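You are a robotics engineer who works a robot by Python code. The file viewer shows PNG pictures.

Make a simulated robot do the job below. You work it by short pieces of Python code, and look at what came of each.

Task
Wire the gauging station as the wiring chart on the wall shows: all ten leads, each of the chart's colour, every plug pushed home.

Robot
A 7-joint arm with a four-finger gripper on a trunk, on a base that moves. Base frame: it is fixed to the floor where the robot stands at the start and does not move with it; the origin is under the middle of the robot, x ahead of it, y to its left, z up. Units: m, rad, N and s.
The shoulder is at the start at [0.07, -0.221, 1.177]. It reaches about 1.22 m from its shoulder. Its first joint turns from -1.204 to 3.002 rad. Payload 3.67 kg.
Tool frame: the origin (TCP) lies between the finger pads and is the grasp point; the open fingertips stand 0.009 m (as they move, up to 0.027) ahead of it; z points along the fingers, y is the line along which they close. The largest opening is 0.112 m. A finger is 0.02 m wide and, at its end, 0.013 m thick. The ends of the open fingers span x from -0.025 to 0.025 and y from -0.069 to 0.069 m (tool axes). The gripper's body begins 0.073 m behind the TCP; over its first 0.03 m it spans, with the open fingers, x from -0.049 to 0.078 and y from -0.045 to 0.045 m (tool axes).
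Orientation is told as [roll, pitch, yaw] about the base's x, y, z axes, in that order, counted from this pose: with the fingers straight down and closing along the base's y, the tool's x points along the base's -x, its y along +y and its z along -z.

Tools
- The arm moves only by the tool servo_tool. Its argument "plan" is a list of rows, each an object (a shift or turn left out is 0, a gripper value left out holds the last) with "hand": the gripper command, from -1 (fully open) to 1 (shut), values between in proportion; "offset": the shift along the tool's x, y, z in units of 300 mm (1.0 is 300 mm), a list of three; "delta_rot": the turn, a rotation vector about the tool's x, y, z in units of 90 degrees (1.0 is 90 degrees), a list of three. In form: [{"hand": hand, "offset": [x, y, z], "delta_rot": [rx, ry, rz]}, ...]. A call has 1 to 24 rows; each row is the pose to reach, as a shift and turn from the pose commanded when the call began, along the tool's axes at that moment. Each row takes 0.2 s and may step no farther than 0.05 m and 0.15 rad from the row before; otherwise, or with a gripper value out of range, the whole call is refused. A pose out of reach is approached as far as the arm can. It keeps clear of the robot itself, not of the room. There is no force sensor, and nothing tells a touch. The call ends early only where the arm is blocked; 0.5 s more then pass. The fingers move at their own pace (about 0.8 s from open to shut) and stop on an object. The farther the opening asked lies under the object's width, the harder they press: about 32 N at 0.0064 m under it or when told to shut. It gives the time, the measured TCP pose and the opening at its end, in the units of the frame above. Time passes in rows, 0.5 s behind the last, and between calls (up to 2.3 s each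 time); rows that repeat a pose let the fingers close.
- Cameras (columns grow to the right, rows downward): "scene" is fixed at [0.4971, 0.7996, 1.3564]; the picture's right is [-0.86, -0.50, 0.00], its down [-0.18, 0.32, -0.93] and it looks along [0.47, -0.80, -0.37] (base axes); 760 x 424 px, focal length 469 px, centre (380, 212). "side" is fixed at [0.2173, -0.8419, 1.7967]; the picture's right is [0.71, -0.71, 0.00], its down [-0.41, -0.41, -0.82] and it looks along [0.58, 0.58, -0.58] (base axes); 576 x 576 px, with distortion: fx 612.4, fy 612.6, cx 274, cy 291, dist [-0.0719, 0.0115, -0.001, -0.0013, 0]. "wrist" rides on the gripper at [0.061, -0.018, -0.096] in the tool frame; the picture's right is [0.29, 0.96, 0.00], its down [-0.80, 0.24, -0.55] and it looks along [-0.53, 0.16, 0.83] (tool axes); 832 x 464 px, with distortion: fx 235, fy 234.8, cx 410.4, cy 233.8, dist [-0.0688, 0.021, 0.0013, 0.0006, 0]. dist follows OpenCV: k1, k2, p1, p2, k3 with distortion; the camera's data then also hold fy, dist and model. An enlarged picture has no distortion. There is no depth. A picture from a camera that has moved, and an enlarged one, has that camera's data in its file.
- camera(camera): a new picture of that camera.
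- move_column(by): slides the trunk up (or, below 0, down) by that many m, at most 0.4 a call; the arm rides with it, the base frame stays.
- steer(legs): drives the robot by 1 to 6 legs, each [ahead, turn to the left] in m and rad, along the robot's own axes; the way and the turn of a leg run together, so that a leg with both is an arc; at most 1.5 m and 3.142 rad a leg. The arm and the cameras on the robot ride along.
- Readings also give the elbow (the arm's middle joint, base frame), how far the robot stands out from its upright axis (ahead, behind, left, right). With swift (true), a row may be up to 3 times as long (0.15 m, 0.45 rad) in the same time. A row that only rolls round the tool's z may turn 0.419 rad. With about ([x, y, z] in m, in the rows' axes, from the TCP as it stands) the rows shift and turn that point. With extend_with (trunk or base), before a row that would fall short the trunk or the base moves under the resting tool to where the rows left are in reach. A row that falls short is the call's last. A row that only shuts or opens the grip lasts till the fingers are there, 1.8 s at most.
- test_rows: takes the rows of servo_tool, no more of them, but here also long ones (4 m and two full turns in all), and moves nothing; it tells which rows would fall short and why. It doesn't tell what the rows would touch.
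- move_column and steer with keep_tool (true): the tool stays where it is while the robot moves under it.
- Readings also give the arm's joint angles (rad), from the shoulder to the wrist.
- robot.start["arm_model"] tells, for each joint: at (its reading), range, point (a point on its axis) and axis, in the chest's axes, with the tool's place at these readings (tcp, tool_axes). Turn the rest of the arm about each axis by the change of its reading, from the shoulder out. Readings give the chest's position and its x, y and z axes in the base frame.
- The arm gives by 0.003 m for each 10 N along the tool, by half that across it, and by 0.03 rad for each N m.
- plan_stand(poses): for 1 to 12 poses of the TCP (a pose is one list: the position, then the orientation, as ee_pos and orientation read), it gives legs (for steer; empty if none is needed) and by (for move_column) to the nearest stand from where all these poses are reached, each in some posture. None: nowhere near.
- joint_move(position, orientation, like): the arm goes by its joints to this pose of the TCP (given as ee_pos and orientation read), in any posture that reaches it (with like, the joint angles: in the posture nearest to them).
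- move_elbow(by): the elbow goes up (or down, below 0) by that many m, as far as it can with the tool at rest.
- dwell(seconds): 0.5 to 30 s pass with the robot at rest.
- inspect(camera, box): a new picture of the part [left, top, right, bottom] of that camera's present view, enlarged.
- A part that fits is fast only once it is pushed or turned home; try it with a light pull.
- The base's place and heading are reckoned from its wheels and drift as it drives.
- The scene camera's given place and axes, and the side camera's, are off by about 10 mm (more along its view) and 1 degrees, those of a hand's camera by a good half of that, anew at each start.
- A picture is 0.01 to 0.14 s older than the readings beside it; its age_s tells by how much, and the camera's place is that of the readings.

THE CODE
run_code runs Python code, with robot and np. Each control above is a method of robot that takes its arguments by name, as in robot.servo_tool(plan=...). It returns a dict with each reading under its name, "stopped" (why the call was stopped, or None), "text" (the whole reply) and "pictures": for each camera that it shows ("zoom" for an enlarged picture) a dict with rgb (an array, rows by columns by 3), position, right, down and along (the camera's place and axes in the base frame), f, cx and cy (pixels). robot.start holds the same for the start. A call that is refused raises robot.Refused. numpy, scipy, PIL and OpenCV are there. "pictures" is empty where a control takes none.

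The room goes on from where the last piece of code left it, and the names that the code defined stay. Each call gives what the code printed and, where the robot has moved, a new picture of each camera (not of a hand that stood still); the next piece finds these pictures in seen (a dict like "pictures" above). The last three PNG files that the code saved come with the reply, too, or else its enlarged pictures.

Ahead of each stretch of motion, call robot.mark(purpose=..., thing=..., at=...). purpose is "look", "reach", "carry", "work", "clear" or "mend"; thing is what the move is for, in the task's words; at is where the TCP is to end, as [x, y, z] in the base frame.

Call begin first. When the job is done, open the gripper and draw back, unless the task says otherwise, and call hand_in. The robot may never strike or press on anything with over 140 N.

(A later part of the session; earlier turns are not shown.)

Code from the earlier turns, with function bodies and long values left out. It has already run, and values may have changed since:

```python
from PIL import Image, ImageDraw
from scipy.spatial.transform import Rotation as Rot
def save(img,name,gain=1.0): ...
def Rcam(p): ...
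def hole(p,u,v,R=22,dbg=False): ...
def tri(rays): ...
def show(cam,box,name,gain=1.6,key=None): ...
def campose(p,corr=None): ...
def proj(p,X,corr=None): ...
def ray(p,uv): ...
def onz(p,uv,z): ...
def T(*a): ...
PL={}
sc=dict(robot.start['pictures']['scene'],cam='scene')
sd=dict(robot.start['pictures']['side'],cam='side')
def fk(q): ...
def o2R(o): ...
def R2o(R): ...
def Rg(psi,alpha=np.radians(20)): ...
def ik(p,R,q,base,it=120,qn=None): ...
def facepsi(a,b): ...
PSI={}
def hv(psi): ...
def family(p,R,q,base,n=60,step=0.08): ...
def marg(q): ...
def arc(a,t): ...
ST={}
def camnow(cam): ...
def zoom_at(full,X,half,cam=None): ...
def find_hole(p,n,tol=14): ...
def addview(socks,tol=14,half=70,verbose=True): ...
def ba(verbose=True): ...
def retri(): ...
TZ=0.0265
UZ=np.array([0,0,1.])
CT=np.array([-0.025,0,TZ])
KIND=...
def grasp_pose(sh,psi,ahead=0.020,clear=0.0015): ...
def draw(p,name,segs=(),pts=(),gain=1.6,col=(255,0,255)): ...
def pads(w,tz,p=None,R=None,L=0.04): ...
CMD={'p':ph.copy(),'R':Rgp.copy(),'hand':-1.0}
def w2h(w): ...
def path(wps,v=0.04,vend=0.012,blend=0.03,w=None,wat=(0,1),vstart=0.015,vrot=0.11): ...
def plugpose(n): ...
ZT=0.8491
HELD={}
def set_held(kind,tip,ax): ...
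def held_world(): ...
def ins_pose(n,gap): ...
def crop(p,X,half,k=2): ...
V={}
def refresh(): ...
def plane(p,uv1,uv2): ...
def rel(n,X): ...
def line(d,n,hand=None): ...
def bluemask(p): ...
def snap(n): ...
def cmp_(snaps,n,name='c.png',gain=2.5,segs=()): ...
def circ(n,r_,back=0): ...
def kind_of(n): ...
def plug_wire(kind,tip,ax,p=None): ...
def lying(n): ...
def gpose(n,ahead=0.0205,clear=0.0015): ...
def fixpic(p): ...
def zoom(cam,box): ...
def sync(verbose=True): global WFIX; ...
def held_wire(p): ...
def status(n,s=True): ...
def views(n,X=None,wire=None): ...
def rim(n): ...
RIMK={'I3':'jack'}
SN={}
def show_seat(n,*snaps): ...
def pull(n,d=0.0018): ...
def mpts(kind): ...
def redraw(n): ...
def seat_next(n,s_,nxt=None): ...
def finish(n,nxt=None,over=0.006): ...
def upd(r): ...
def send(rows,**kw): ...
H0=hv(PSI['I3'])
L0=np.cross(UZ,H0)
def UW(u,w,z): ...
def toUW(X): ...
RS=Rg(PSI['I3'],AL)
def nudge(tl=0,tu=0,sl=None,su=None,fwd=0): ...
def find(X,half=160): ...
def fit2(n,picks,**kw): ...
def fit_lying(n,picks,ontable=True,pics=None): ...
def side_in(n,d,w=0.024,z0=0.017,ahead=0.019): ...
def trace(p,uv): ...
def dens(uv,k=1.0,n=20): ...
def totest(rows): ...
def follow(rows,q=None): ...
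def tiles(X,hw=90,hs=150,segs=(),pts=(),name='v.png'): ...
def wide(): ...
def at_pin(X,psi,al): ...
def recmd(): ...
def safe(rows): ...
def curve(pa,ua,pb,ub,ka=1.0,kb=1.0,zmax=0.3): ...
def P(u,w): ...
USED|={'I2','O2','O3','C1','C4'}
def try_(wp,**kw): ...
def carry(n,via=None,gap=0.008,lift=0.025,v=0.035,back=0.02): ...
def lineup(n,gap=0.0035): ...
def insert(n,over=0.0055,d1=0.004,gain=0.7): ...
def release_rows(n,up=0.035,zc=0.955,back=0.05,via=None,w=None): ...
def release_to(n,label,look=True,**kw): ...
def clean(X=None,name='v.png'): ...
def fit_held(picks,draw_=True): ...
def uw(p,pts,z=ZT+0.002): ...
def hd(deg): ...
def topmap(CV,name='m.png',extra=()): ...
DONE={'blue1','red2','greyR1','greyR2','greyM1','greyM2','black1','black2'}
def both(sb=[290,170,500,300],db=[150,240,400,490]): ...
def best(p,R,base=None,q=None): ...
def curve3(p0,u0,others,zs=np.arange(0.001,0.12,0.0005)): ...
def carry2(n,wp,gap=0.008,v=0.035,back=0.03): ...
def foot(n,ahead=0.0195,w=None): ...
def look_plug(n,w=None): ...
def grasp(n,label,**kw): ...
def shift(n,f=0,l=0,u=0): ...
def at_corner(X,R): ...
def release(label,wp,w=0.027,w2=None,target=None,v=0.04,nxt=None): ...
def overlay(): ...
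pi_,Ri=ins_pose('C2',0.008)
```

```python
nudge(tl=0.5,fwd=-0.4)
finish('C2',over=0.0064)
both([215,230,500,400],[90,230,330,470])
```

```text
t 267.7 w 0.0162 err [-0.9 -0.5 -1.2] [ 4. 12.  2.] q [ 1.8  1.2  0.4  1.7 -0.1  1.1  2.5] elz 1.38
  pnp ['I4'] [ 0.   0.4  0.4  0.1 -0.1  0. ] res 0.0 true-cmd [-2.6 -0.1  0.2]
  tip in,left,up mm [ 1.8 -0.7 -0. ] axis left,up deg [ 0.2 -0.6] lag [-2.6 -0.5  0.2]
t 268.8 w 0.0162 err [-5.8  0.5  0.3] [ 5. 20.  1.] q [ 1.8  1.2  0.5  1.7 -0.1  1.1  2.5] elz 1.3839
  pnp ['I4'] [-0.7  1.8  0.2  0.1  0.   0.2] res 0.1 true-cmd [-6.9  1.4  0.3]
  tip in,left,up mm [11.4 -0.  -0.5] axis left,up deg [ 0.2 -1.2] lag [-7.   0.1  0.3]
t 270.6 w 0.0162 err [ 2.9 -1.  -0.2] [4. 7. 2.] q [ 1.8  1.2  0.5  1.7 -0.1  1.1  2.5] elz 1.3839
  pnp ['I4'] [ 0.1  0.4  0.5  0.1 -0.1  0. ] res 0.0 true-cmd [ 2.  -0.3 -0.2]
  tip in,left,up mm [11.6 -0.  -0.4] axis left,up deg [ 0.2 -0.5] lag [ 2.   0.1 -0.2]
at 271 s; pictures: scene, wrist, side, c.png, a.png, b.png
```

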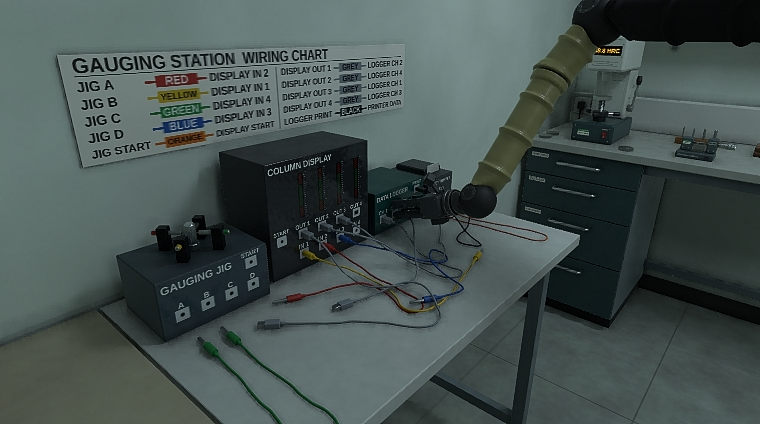

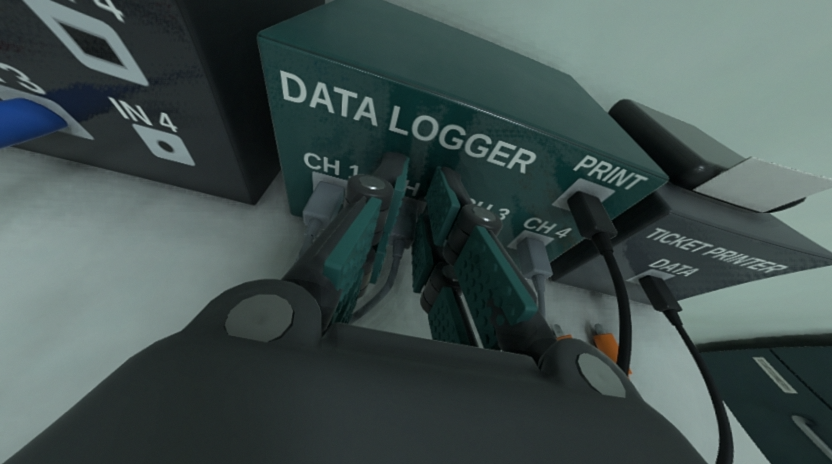

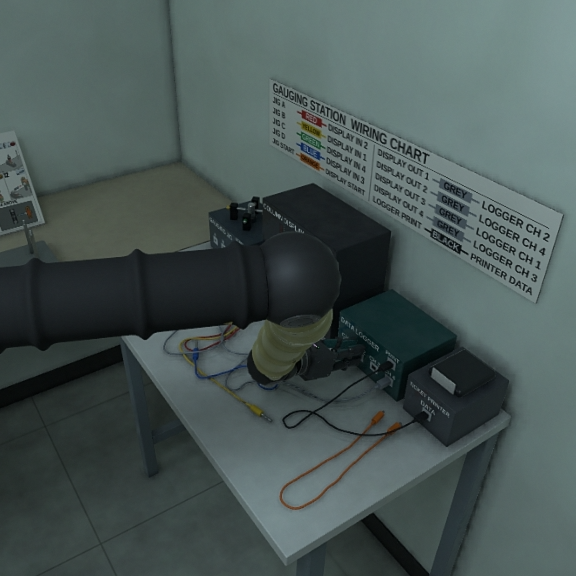

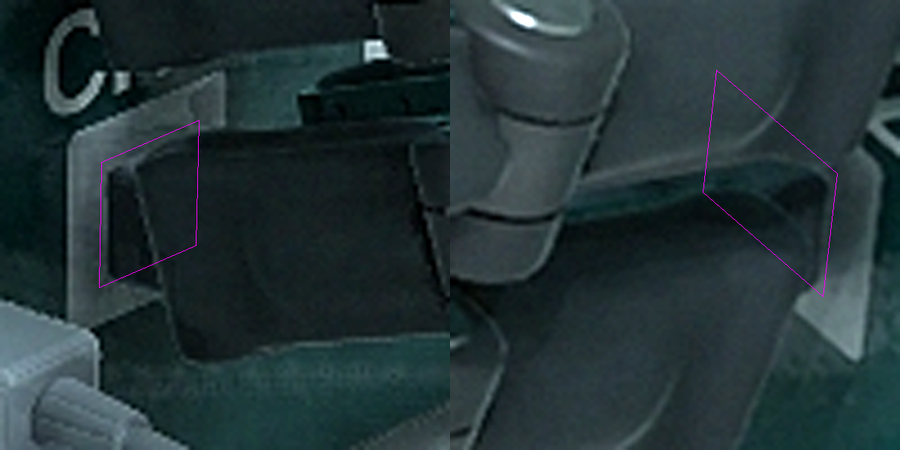

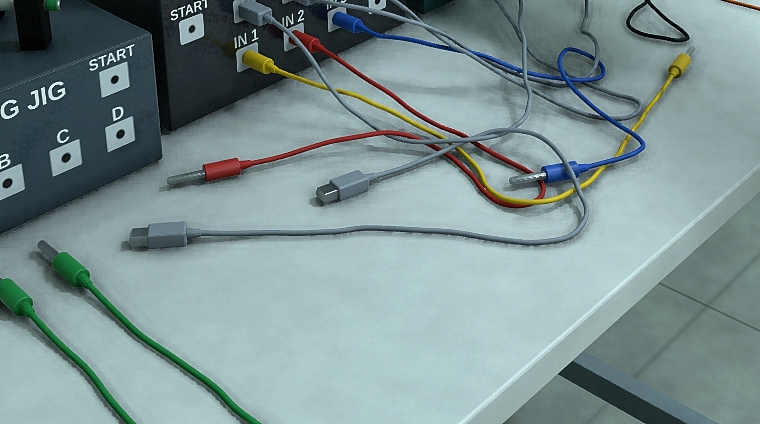

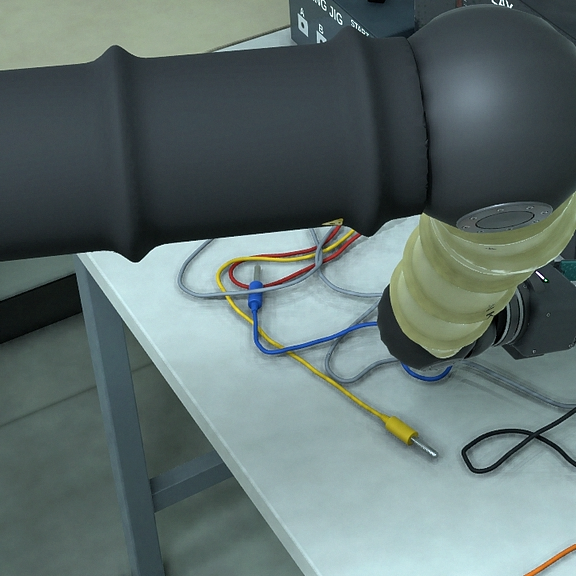

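```python
P_={'S':V['S']}
fit_lying('greyL1',[('S','t',132,238),('S','e',200,232),('S','r',187,234)],pics=P_)
fit_lying('greyL2',[('S','t',320,195),('S','e',376,175),('S','r',364,180)],pics=P_)
fit_lying('red1',[('S','t',169,181),('S','e',252,163),('S','r',239,167)],pics=P_)
fit_lying('blue2',[('S','t',512,181),('S','e',589,166),('S','r',577,169)],pics=P_)
fit_lying('yellow2',[('S','t',692,49),('S','e',670,80),('S','r',675,73)],pics=P_)
for n in ['greyL1','greyL2','red1','blue2','yellow2']:
    t,ax=lying(n); print(n,toUW(t)[:2],toUW(PL[n][1])[:2],np.degrees(np.arctan2(ax@L0,ax@H0)).round(0))
Sx=V['S']
def tr(pts,z=0.003): return np.array([np.r_[toUW(onz(Sx,a,ZT+z))[:2],z] for a in dens(pts,1,4)])*1000
CV={'L':tr([(200,232),(260,234),(330,232),(390,228),(450,234),(520,242),(565,238),(587,215),(578,185),(562,150),(530,133),(490,137),(440,154),(376,175)],0.005),
 'r':tr([(252,163),(300,152),(350,138),(390,132),(430,140),(465,165),(490,198),(520,206),(543,192),(530,172),(490,152),(450,130),(400,105)],0.006),
 'Y':tr([(380,108),(440,135),(475,170),(505,198),(550,198),(590,180),(620,150),(645,115),(670,80)],0.006),
 'B':tr([(589,166),(625,157),(643,145),(625,128),(590,108)],0.006),
 'M':tr([(330,90),(370,125),(410,142),(460,141),(500,132),(525,115)],0.012)}
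topmap(CV)
```

```text
greyL1 tip [1.0578 0.2859 0.856 ] uw [0.4738 0.1055] yaw,pitch [39.  -0.4] max res 2.8 zc 0.007
greyL2 tip [0.9748 0.1688 0.8551] uw [0.3436 0.1658] yaw,pitch [61.4 -2.3] max res 1.0 zc 0.007
red1 tip [1.0868 0.2164 0.8566] uw [0.4108 0.0644] yaw,pitch [54.8  0.5] max res 1.7 zc 0.0071
blue2 tip [0.8561 0.0766 0.8562] uw [0.2314 0.2658] yaw,pitch [50.  -0.1] max res 1.3 zc 0.0072
yellow2 tip [ 0.8117 -0.2241  0.8576] uw [-0.0724  0.2548] yaw,pitch [-87.6   1.6] max res 2.5 zc 0.0072
greyL1 [0.4738 0.1055] [0.4362 0.1377] 49.0
greyL2 [0.3436 0.1658] [0.2966 0.1812] 72.0
red1 [0.4108 0.0644] [0.3495 0.0926] 65.0
blue2 [0.2314 0.2658] [0.1727 0.2991] 60.0
yellow2 [-0.0724  0.2548] [-0.0066  0.2698] -77.0
at 271 s; pictures: m.png
```

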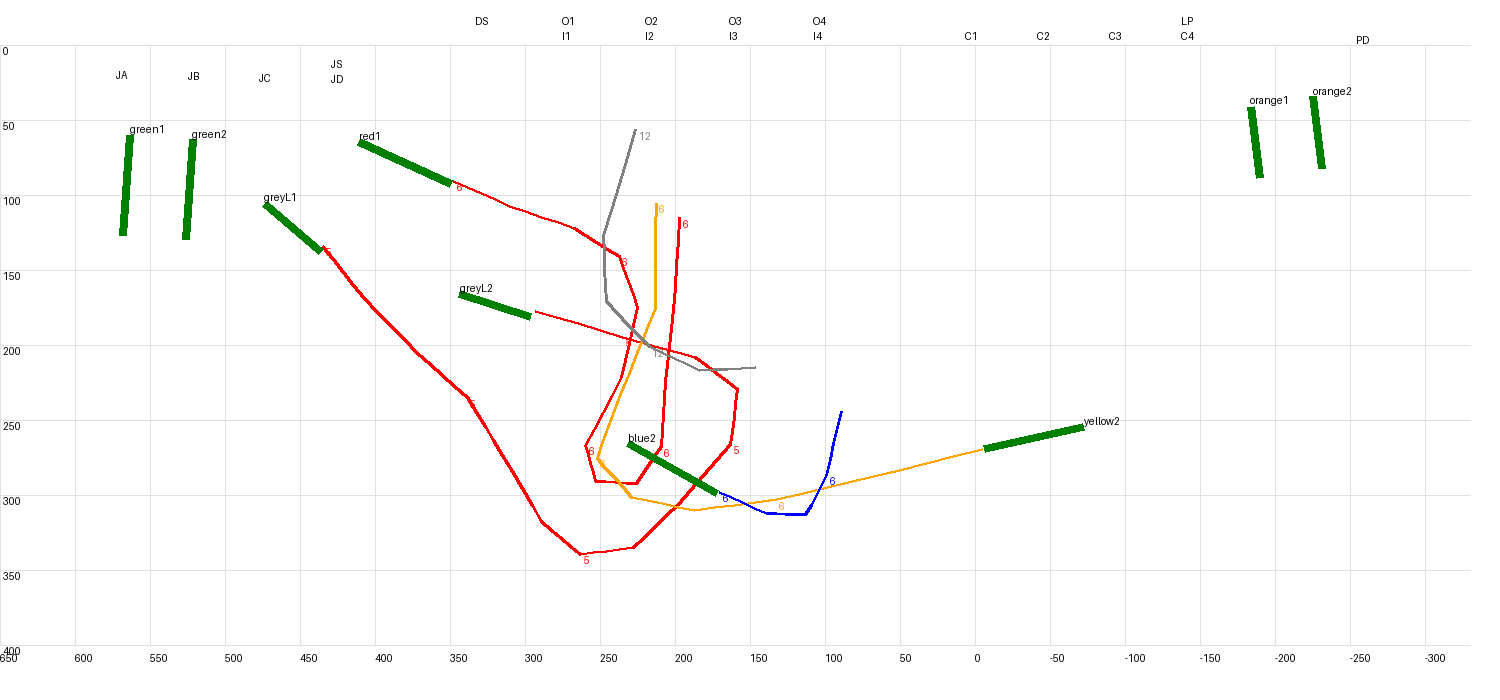

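```python
def gp(n,head=None,al=20,ahead=0.019,clear=0.0012):
    "grip pose with its own heading (deg from the panel normal) and dip"
    t,ax=lying(n); a=ax*[1,1,0]; a/=np.linalg.norm(a); sh=t-KIND[kind_of(n)]['pin']*ax
    R=Rg(np.arctan2(a[1],a[0]) if head is None else hd(head),np.radians(al))
    C=np.array([sh[0],sh[1],ZT+clear])-ahead*a; return C-R@CT,R
def foot2(pg,Rq,w):
    h=Rq[:,2]*[1,1,0]; h/=np.linalg.norm(h); out=[]
    for sg in(-1,1):
        c=[pg+Rq@np.array([-0.025,sg*y,TZ]) for y in(w/2,w/2+0.014)]
        q=[c[0]+0.002*h,c[1]+0.002*h,c[1]-0.014*h,c[0]-0.014*h,c[0]+0.002*h]; out.append([np.r_[a[:2],ZT+0.003] for a in q])
    return out
def look2(n,pose,w):
    f=sync(); t,ax=lying(n); X=t-0.032*ax
    V['w']=crop(zoom_at(f,X,100),X,225,600/450); V['s']=crop(zoom_at(sc,X,64),X,150,2); V['d']=crop(zoom_at(sd,X,48),X,150,2)
    out=Image.new('RGB',(1800,600))
    for i,k in enumerate('wsd'): out.paste(draw(V[k],None,segs=plug_wire(kind_of(n),t,ax,V[k])+foot2(*pose,w),gain=2),(600*i,0))
    out.save('v.png')
def grip(n,label,pose,wc=0.005,pre=0.015):
    pg,Rq=pose; b=np.clip(ST['p']-CMD['p'],-0.0012,0.0012)*0.7
    off=np.linalg.norm((pg-CMD['p'])[:2])+0.05*Rot.from_matrix(Rq@CMD['R'].T).magnitude()
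    rows=path(([(pg-b+pre*UZ,Rq)] if off>0.004 else [])+[(pg-b,Rq)],v=0.02,vstart=0.012,vend=0.005,blend=0.008)
    send(rows+[(pg-b,Rq,w2h(wc))]); sync()
    t,ax=lying(n); k=KIND[kind_of(n)]; c=t-(k['pin']+0.018)*ax
    h=ST['R'][:,2]*[1,1,0]; h/=np.linalg.norm(h); a2=h*np.sqrt(1-ax[2]**2)+ax[2]*UZ
    set_held(kind_of(n),c+(k['pin']+0.018)*a2,a2); HELD['label']=label; print('  held',HELD)
    dz=(ST['p']-CMD['p'])[2]; er=np.linalg.norm(Rot.from_matrix(ST['R']@CMD['R'].T).as_rotvec())
    if not(k['w']-0.002<ST['width']<k['w']+0.002) or dz>0.0019 or er>0.009: overlay(); raise RuntimeError('check the grip: w %.4f, %.1f mm, %.0f mrad'%(ST['width'],dz*1000,er*1000))
G=gp('greyL1',42)
release('grey lead',[at_corner(UW(-0.03,0.11,ZT+0.11),CMD['R']),at_corner(UW(0.2,0.17,ZT+0.14),Rg(hd(20))),(G[0]+0.09*UZ-0.02*H0,G[1]),(G[0]+0.03*UZ,G[1])],w=0.028,target=G[0],v=0.045)
look2('greyL1',G,0.028)
```

```text
t 271.9 w 0.028 err [0.9 0.2 0.7] [-2.  4.  1.] q [ 1.8  1.3  0.4  1.8 -0.1  1.2  2.4] elz 1.389
t 276.2 w 0.028 err [1.4 0.2 1.6] [ 4.  1. -1.] q [ 1.6  0.7  0.7  1.5 -0.3  0.8  2.5] elz 1.3553
  pnp ['JD', 'JC', 'DS', 'JA'] [-2.4 -0.4  1.7 -0.9  0.1  0.5] res 0.7 true-cmd [-0.3 -1.2  1.4]
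at 276 s; pictures: scene, wrist, side, v.png
```

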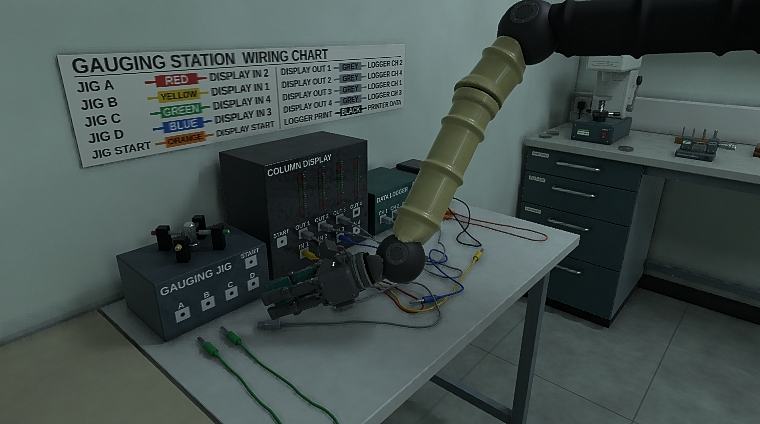

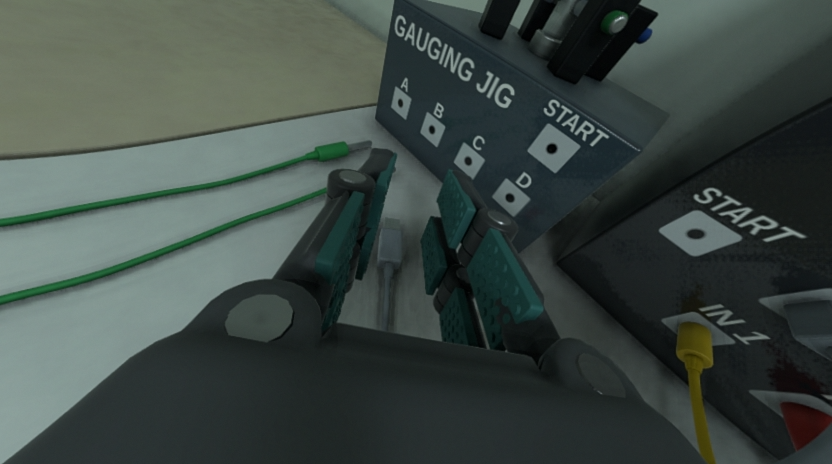

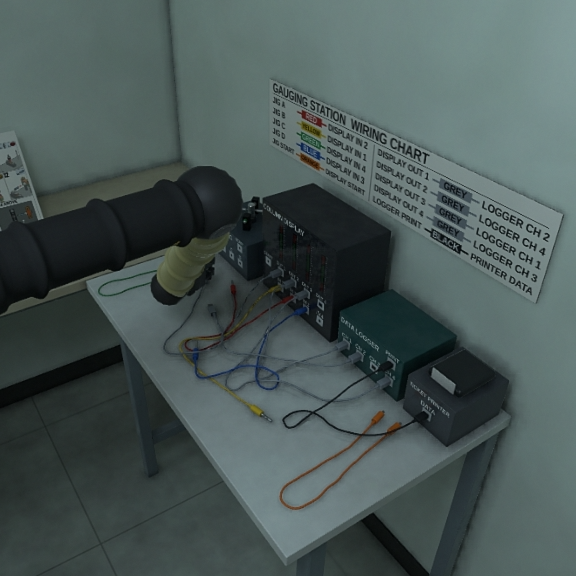

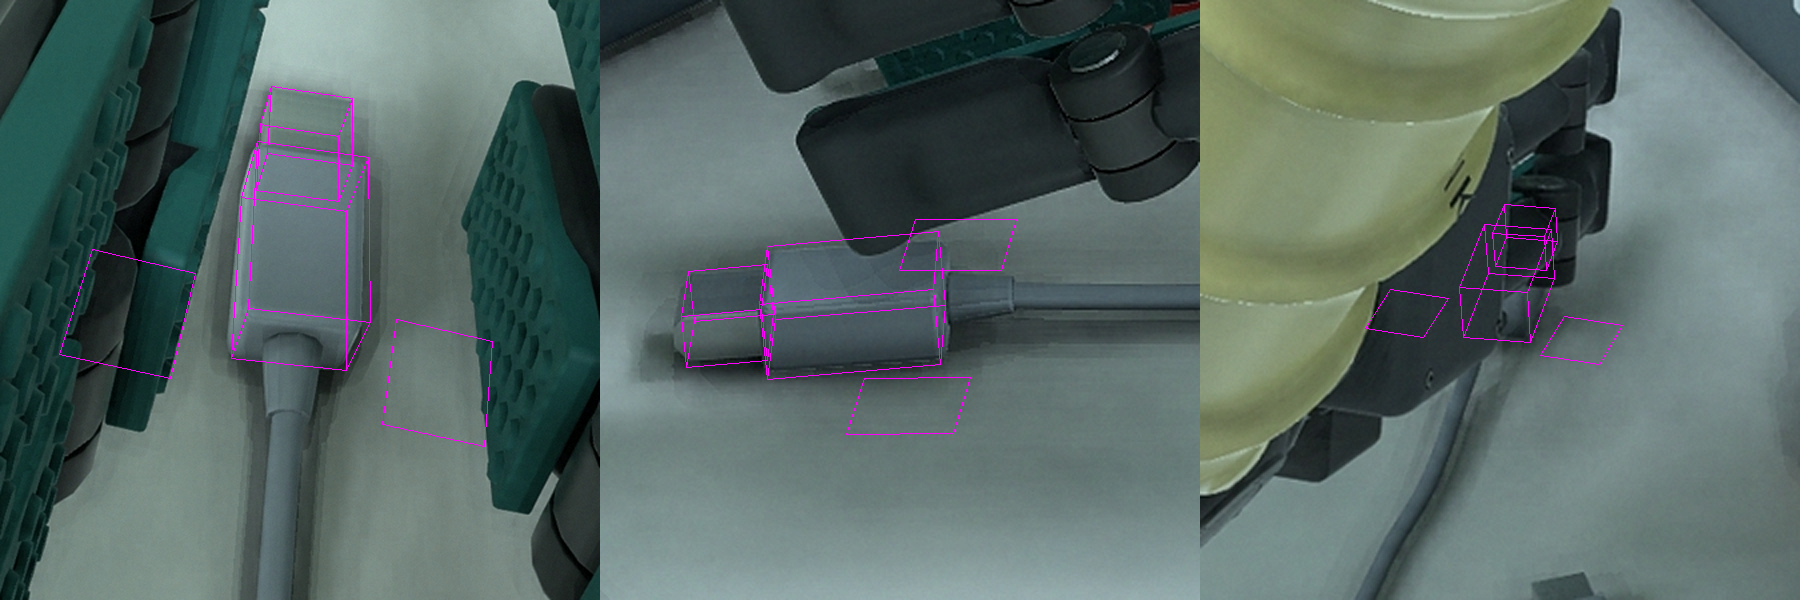

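```python
grip('greyL1','grey lead',G)
p=CMD['p']; R=CMD['R']; pi_,Ri=ins_pose('C3',0.008)
wp=[(p+0.05*UZ,R),at_corner(UW(0.33,0.2,ZT+0.27),Rg(hd(20))),at_corner(UW(0.17,0.2,ZT+0.34),Rg(hd(5)))]
robot.mark(purpose='carry',thing='grey lead',at=pi_.tolist())
send(safe(path(wp,v=0.04,vend=0.015,blend=0.03))); DONE.add('greyL1')
both([230,150,520,400],[90,230,330,470])
```

```text
t 277.7 w 0.0163 err [1.4 0.6 2. ] [ 5. -1.  1.] q [ 1.5  0.6  0.7  1.4 -0.3  0.8  2.5] elz 1.328
  pnp ['JD', 'JC', 'DS', 'JB', 'JA'] [-1.3 -1.4  0.5  0.1 -0.  -0.1] res 0.8 true-cmd [-0.2 -1.9  1.1]
  held {'kind': 'grey', 'tip': array([-0.0094,  0.    ,  0.0542]), 'ax': array([0.3303, 0.    , 0.9439]), 'label': 'grey lead'}
t 281.4 w 0.0163 err [ 0.1 -1.7  0.6] [-3. -0. -1.] q [2.3 1.1 0.5 2.2 0.4 1.5 2. ] elz 1.5159
at 282 s; pictures: scene, wrist, side, a.png, b.png
```

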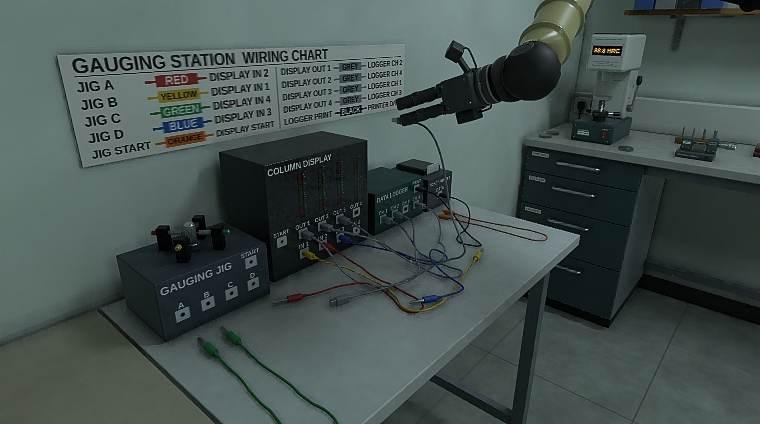

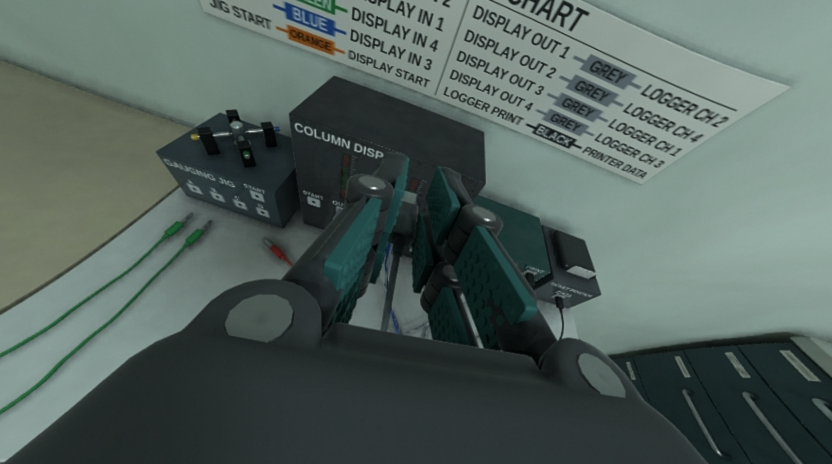

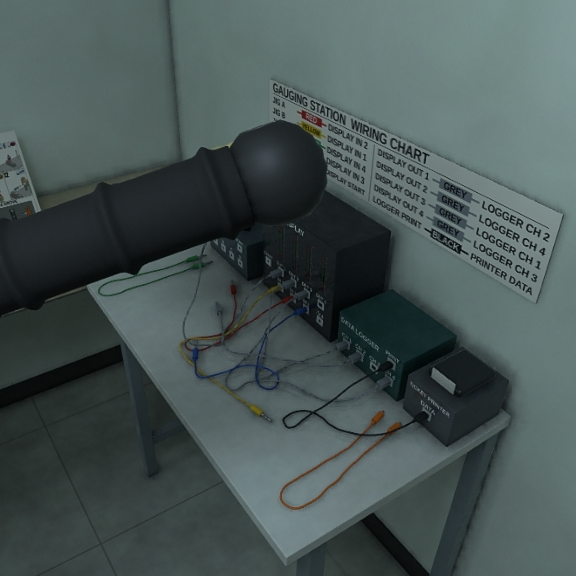

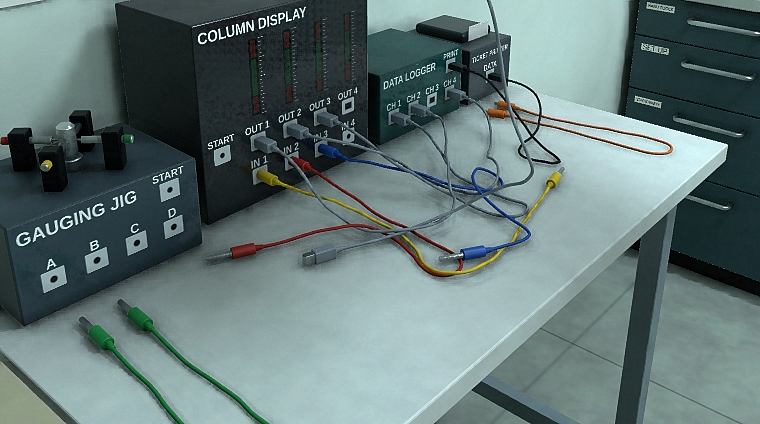

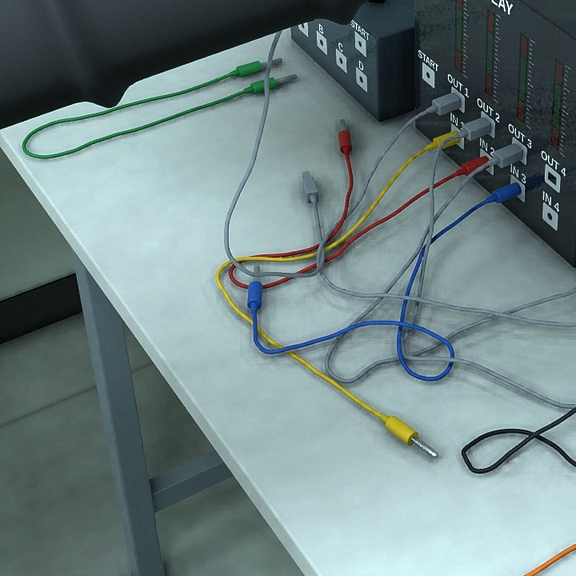

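```python
carry2('C3',[at_corner(UW(0.02,0.15,ZT+0.24),Ri),at_corner(UW(-0.085,0.10,ZT+0.09),Ri)],v=0.04,back=0.025)
both([230,190,520,370],[90,230,330,470])
```

```text
t 285.4 w 0.0163 err [ 1.  -0.7  0.6] [3. 4. 4.] q [ 1.9  1.3  0.3  1.7 -0.2  1.1  2.5] elz 1.3943
  pnp ['I4'] [-0.4  0.6  0.2  0.1  0.   0.1] res 0.0 true-cmd [0.1 0.3 1. ]
  tip in,left,up mm [-8.   0.5  0.9] axis left,up deg [ 0.3 -0. ] lag [0.1 0.3 1. ]
at 286 s; pictures: scene, wrist, side, v.png, a.png, b.png
```

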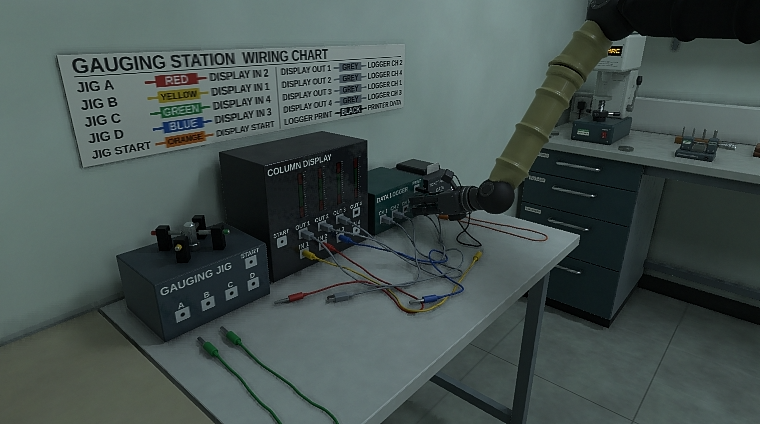

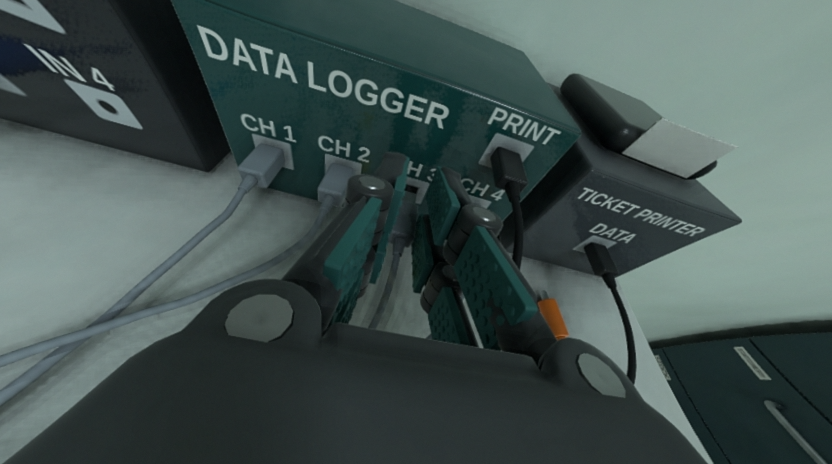

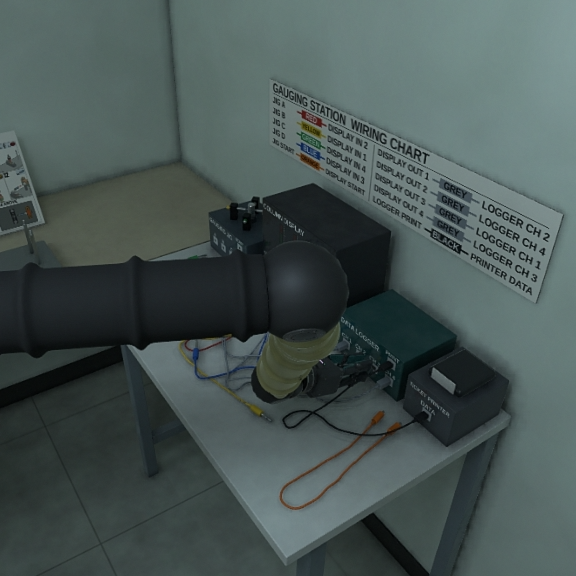

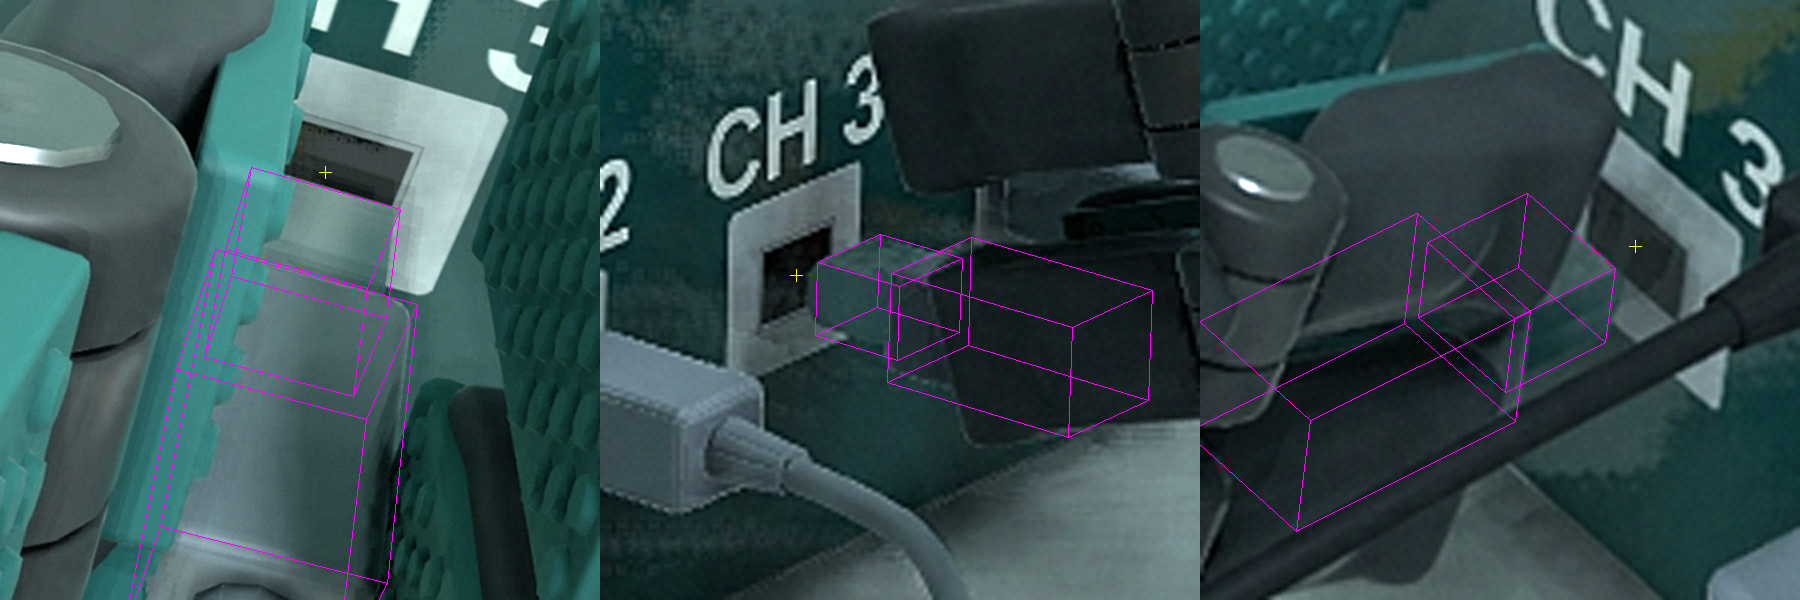

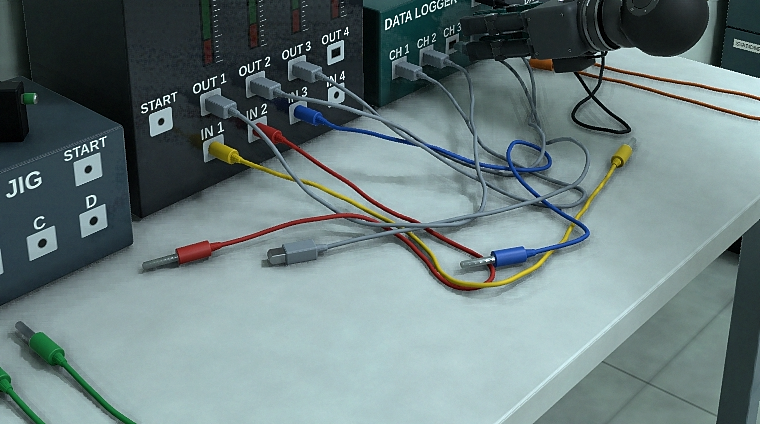

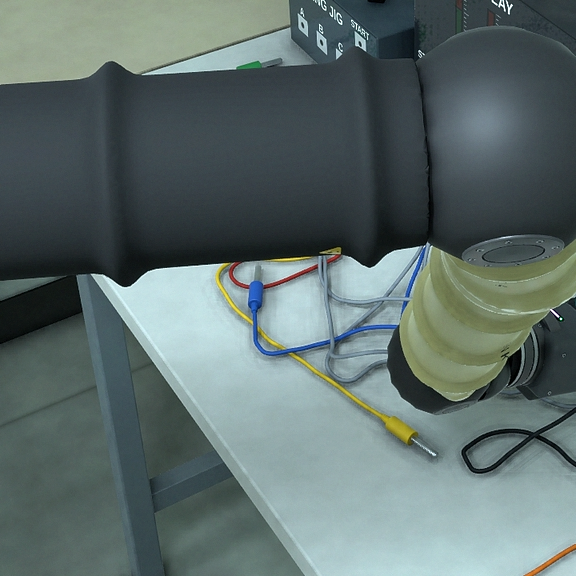

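```python
nudge(tl=0.3)
finish('C3',nxt='green1',over=0.0064)
```

```text
t 286.4 w 0.0163 err [-1.   0.4 -0.2] [3. 6. 2.] q [ 1.9  1.3  0.3  1.7 -0.2  1.1  2.5] elz 1.3913
  pnp ['I4'] [-0.2  0.8  0.7  0.2 -0.1  0.1] res 0.0 true-cmd [-2.8  0.2  0.5]
  tip in,left,up mm [ 1.  -0.5 -0.3] axis left,up deg [ 0.2 -0.2] lag [-2.8 -0.4  0.5]
  pnp ['I4'] [-0.2  0.8  0.7  0.2 -0.1  0.1] res 0.0 true-cmd [-2.8  0.2  0.5]
Traceback (most recent call last):
  File "code150", line 2, in <module>
    finish('C3',nxt='green1',over=0.0064)
    ~~~~~~^^^^^^^^^^^^^^^^^^^^^^^^^^^^^^^
  File "code37", line 11, in finish
    insert(n,over=over); s_=pull(n); seat_next(n,s_,nxt)
    ~~~~~~^^^^^^^^^^^^^
  File "code78", line 12, in insert
    if e[0]<d1*1000-2.4: views(n,wire=held_wire); raise RuntimeError('blocked at the mouth')
                                                  ^^^^^^^^^^^^^^^^^^^^^^^^^^^^^^^^^^^^^^^^^^
RuntimeError: blocked at the mouth
at 286 s; pictures: scene, wrist, side, v.png
```

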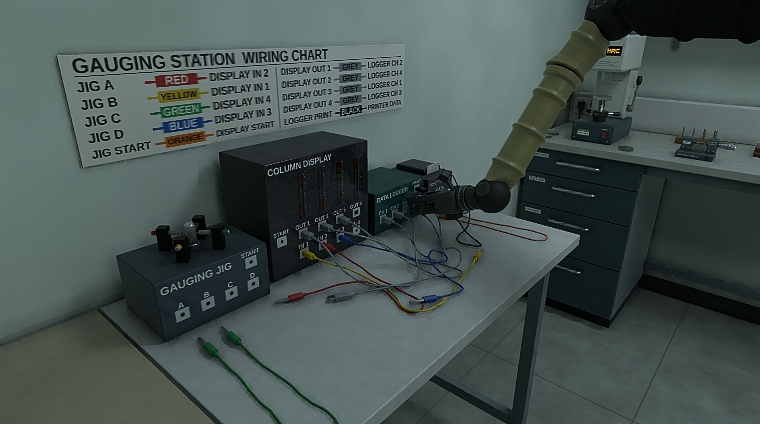

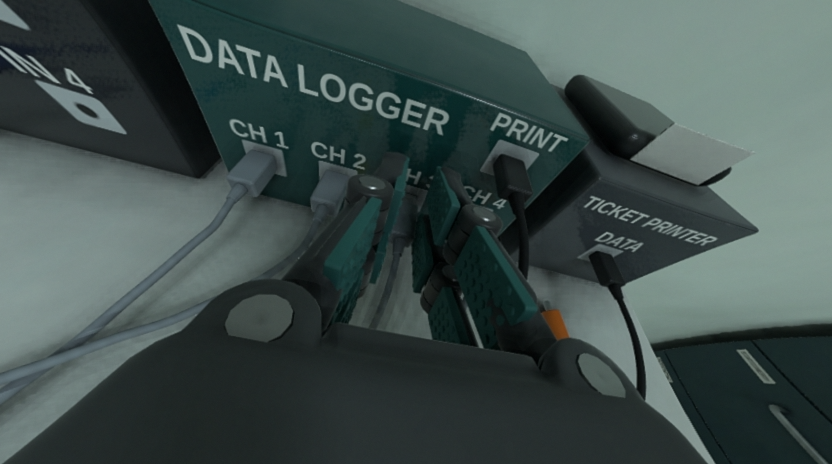

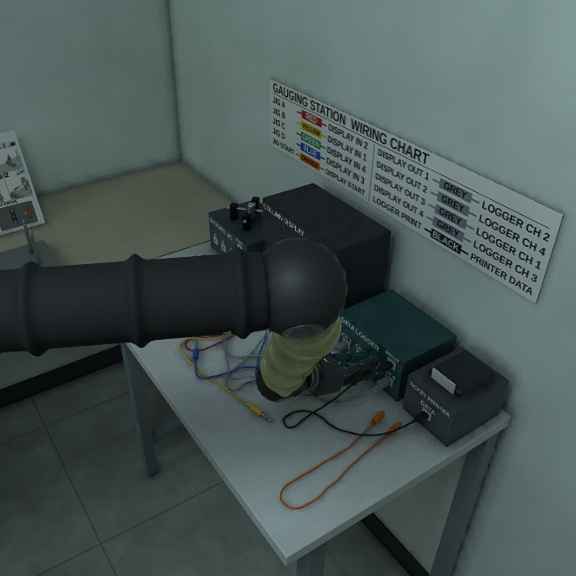

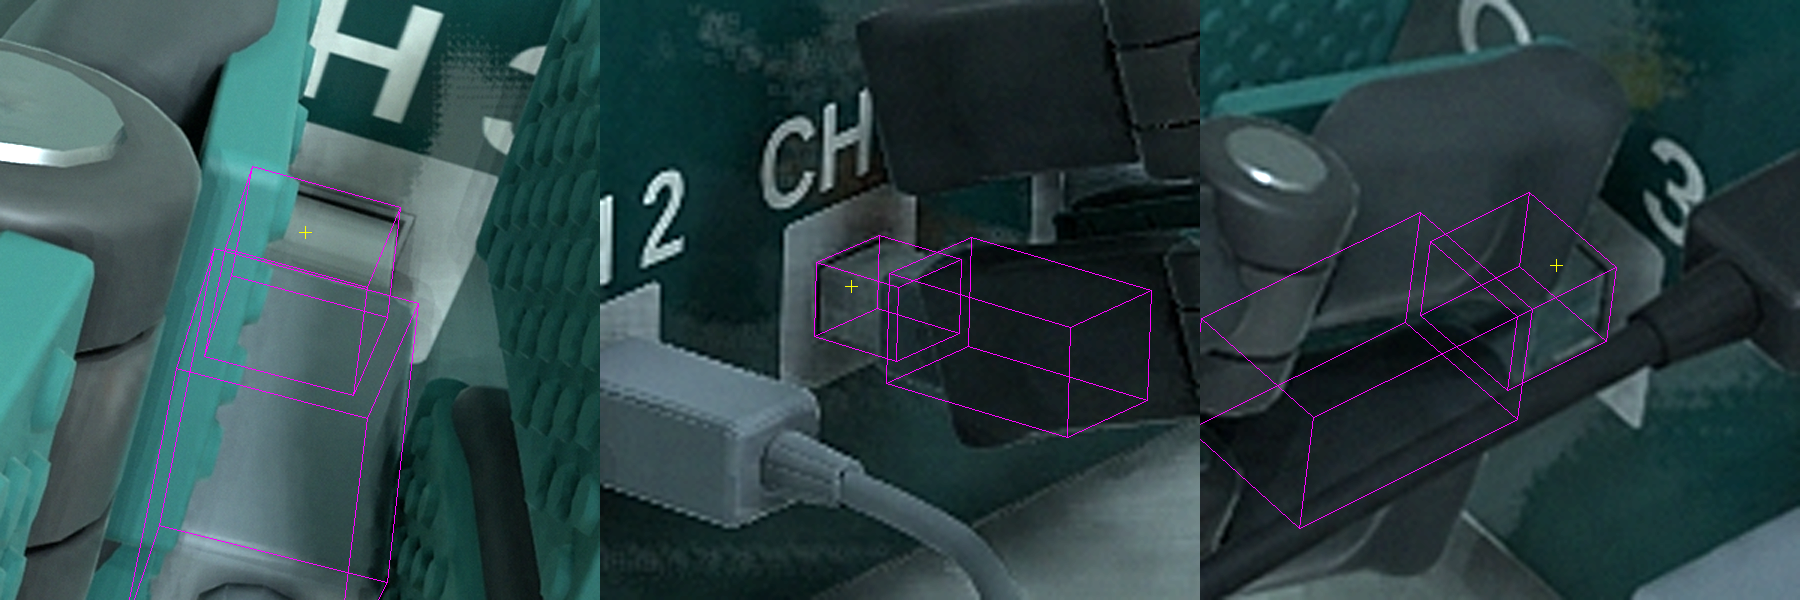

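```python
def push_on(n,over=0.0064,nxt=None):
    h=hv(PSI[n]); k=KIND[HELD['kind']]; D=k['pin']+over-0.004
    send(line(D*h,max(2,int(np.ceil(D/0.0065))))); e=status(n); RIMK[n]=HELD['kind']; SN[n]=snap(n)
    if e[0]<k['pin']*1000-1.8: views(n,wire=held_wire); raise RuntimeError('not home')
    USED.add(n); seat_next(n,pull(n),nxt)
push_on('C3',over=0.0071,nxt='green1')
```

```text
t 287.1 w 0.0163 err [-6.5  1.9  0.2] [ 3. 14.  2.] q [ 1.9  1.2  0.3  1.7 -0.2  1.   2.5] elz 1.3948
  pnp ['I4'] [-0.3  0.5  0.3  0.1 -0.   0.1] res 0.0 true-cmd [-6.9  1.9  0. ]
  tip in,left,up mm [11.6  0.6 -1.2] axis left,up deg [ 0.3 -0.7] lag [-7.1  0.6  0. ]
t 287.7 w 0.0163 err [ 2.7  0.2 -0.2] [2. 4. 2.] q [ 1.8  1.2  0.3  1.7 -0.2  1.1  2.5] elz 1.3932
  pnp ['I4'] [-0.8  1.9  0.6  0.2  0.   0.2] res 0.1 true-cmd [ 2.2 -0.2 -0.3]
  tip in,left,up mm [11.5  0.2 -1. ] axis left,up deg [ 0.3 -0.1] lag [ 2.2  0.2 -0.3]
at 288 s; pictures: scene, wrist, side, c.png
```

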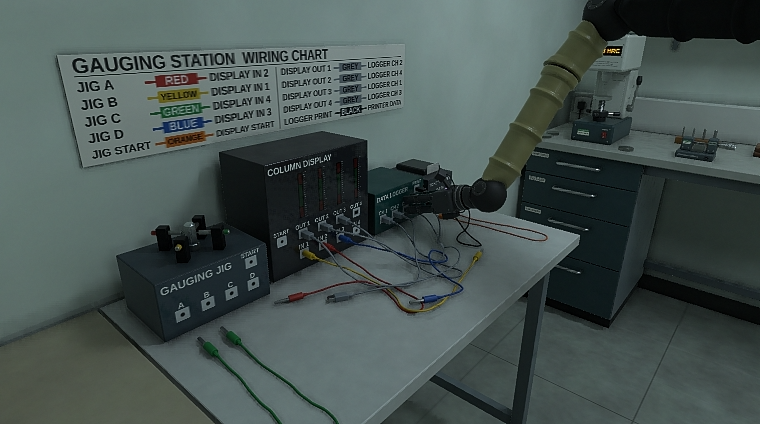

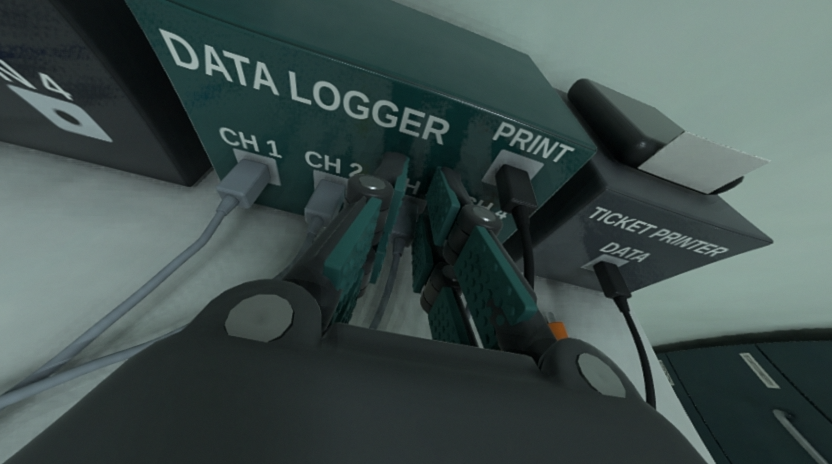

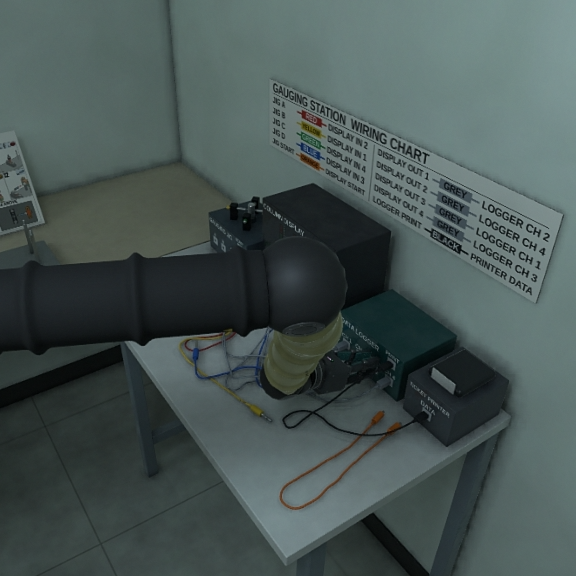

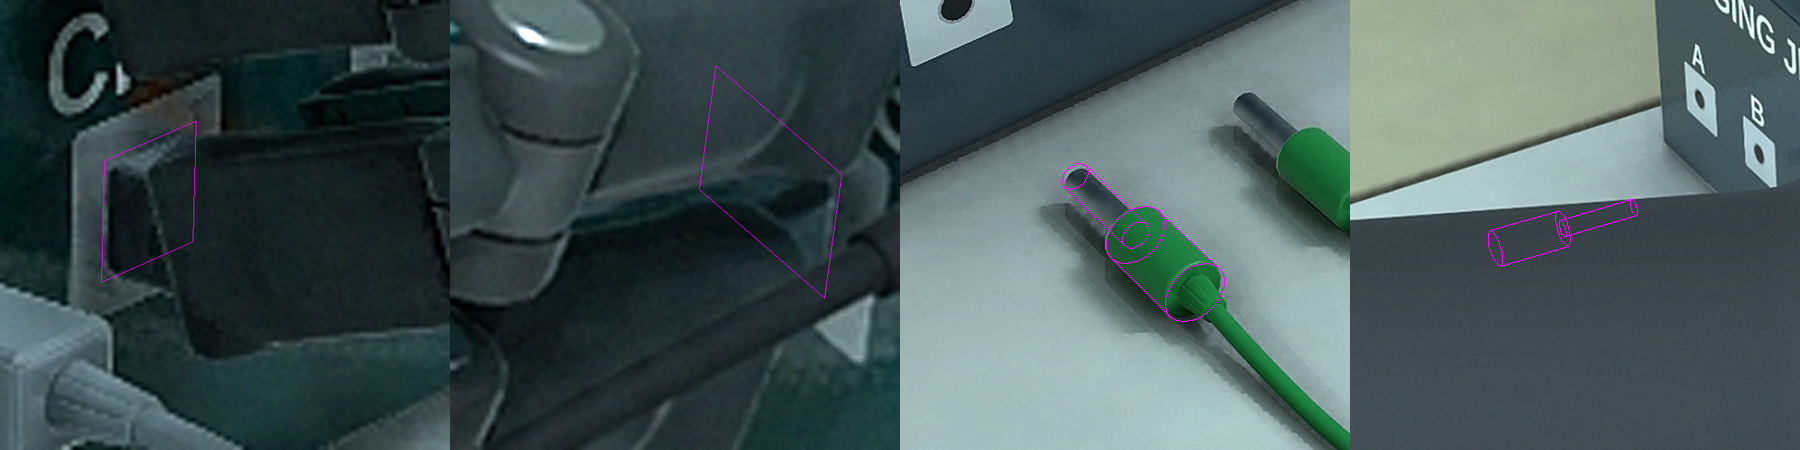

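```python
G=gp('green2',ahead=0.019)
release('green lead',[at_corner(UW(-0.075,0.11,ZT+0.115),CMD['R']),at_corner(UW(0.2,0.16,ZT+0.14),RS),(G[0]+0.09*UZ-0.025*H0,G[1]),(G[0]+0.03*UZ,G[1])],w=0.027,target=G[0],v=0.048)
look2('green2',G,0.027); both([230,190,520,370],[90,230,330,470])
```

```text
t 290.0 w 0.0271 err [ 1.6 -3.6 -1.7] [3. 1. 3.] q [ 2.   1.3  0.3  1.8 -0.2  1.1  2.4] elz 1.3939
t 295.3 w 0.0271 err [ 0.3 -0.4 -0.2] [1. 6. 2.] q [1.5 0.3 0.8 1.  0.6 1.3 2.2] elz 1.2936
  pnp ['JB', 'JA', 'JC', 'JS', 'JD'] [-0.6 -0.2  1.9 -0.5  0.   0.2] res 1.7 true-cmd [-1.2 -1.2  0.5]
at 295 s; pictures: scene, wrist, side, v.png, a.png, b.png
```

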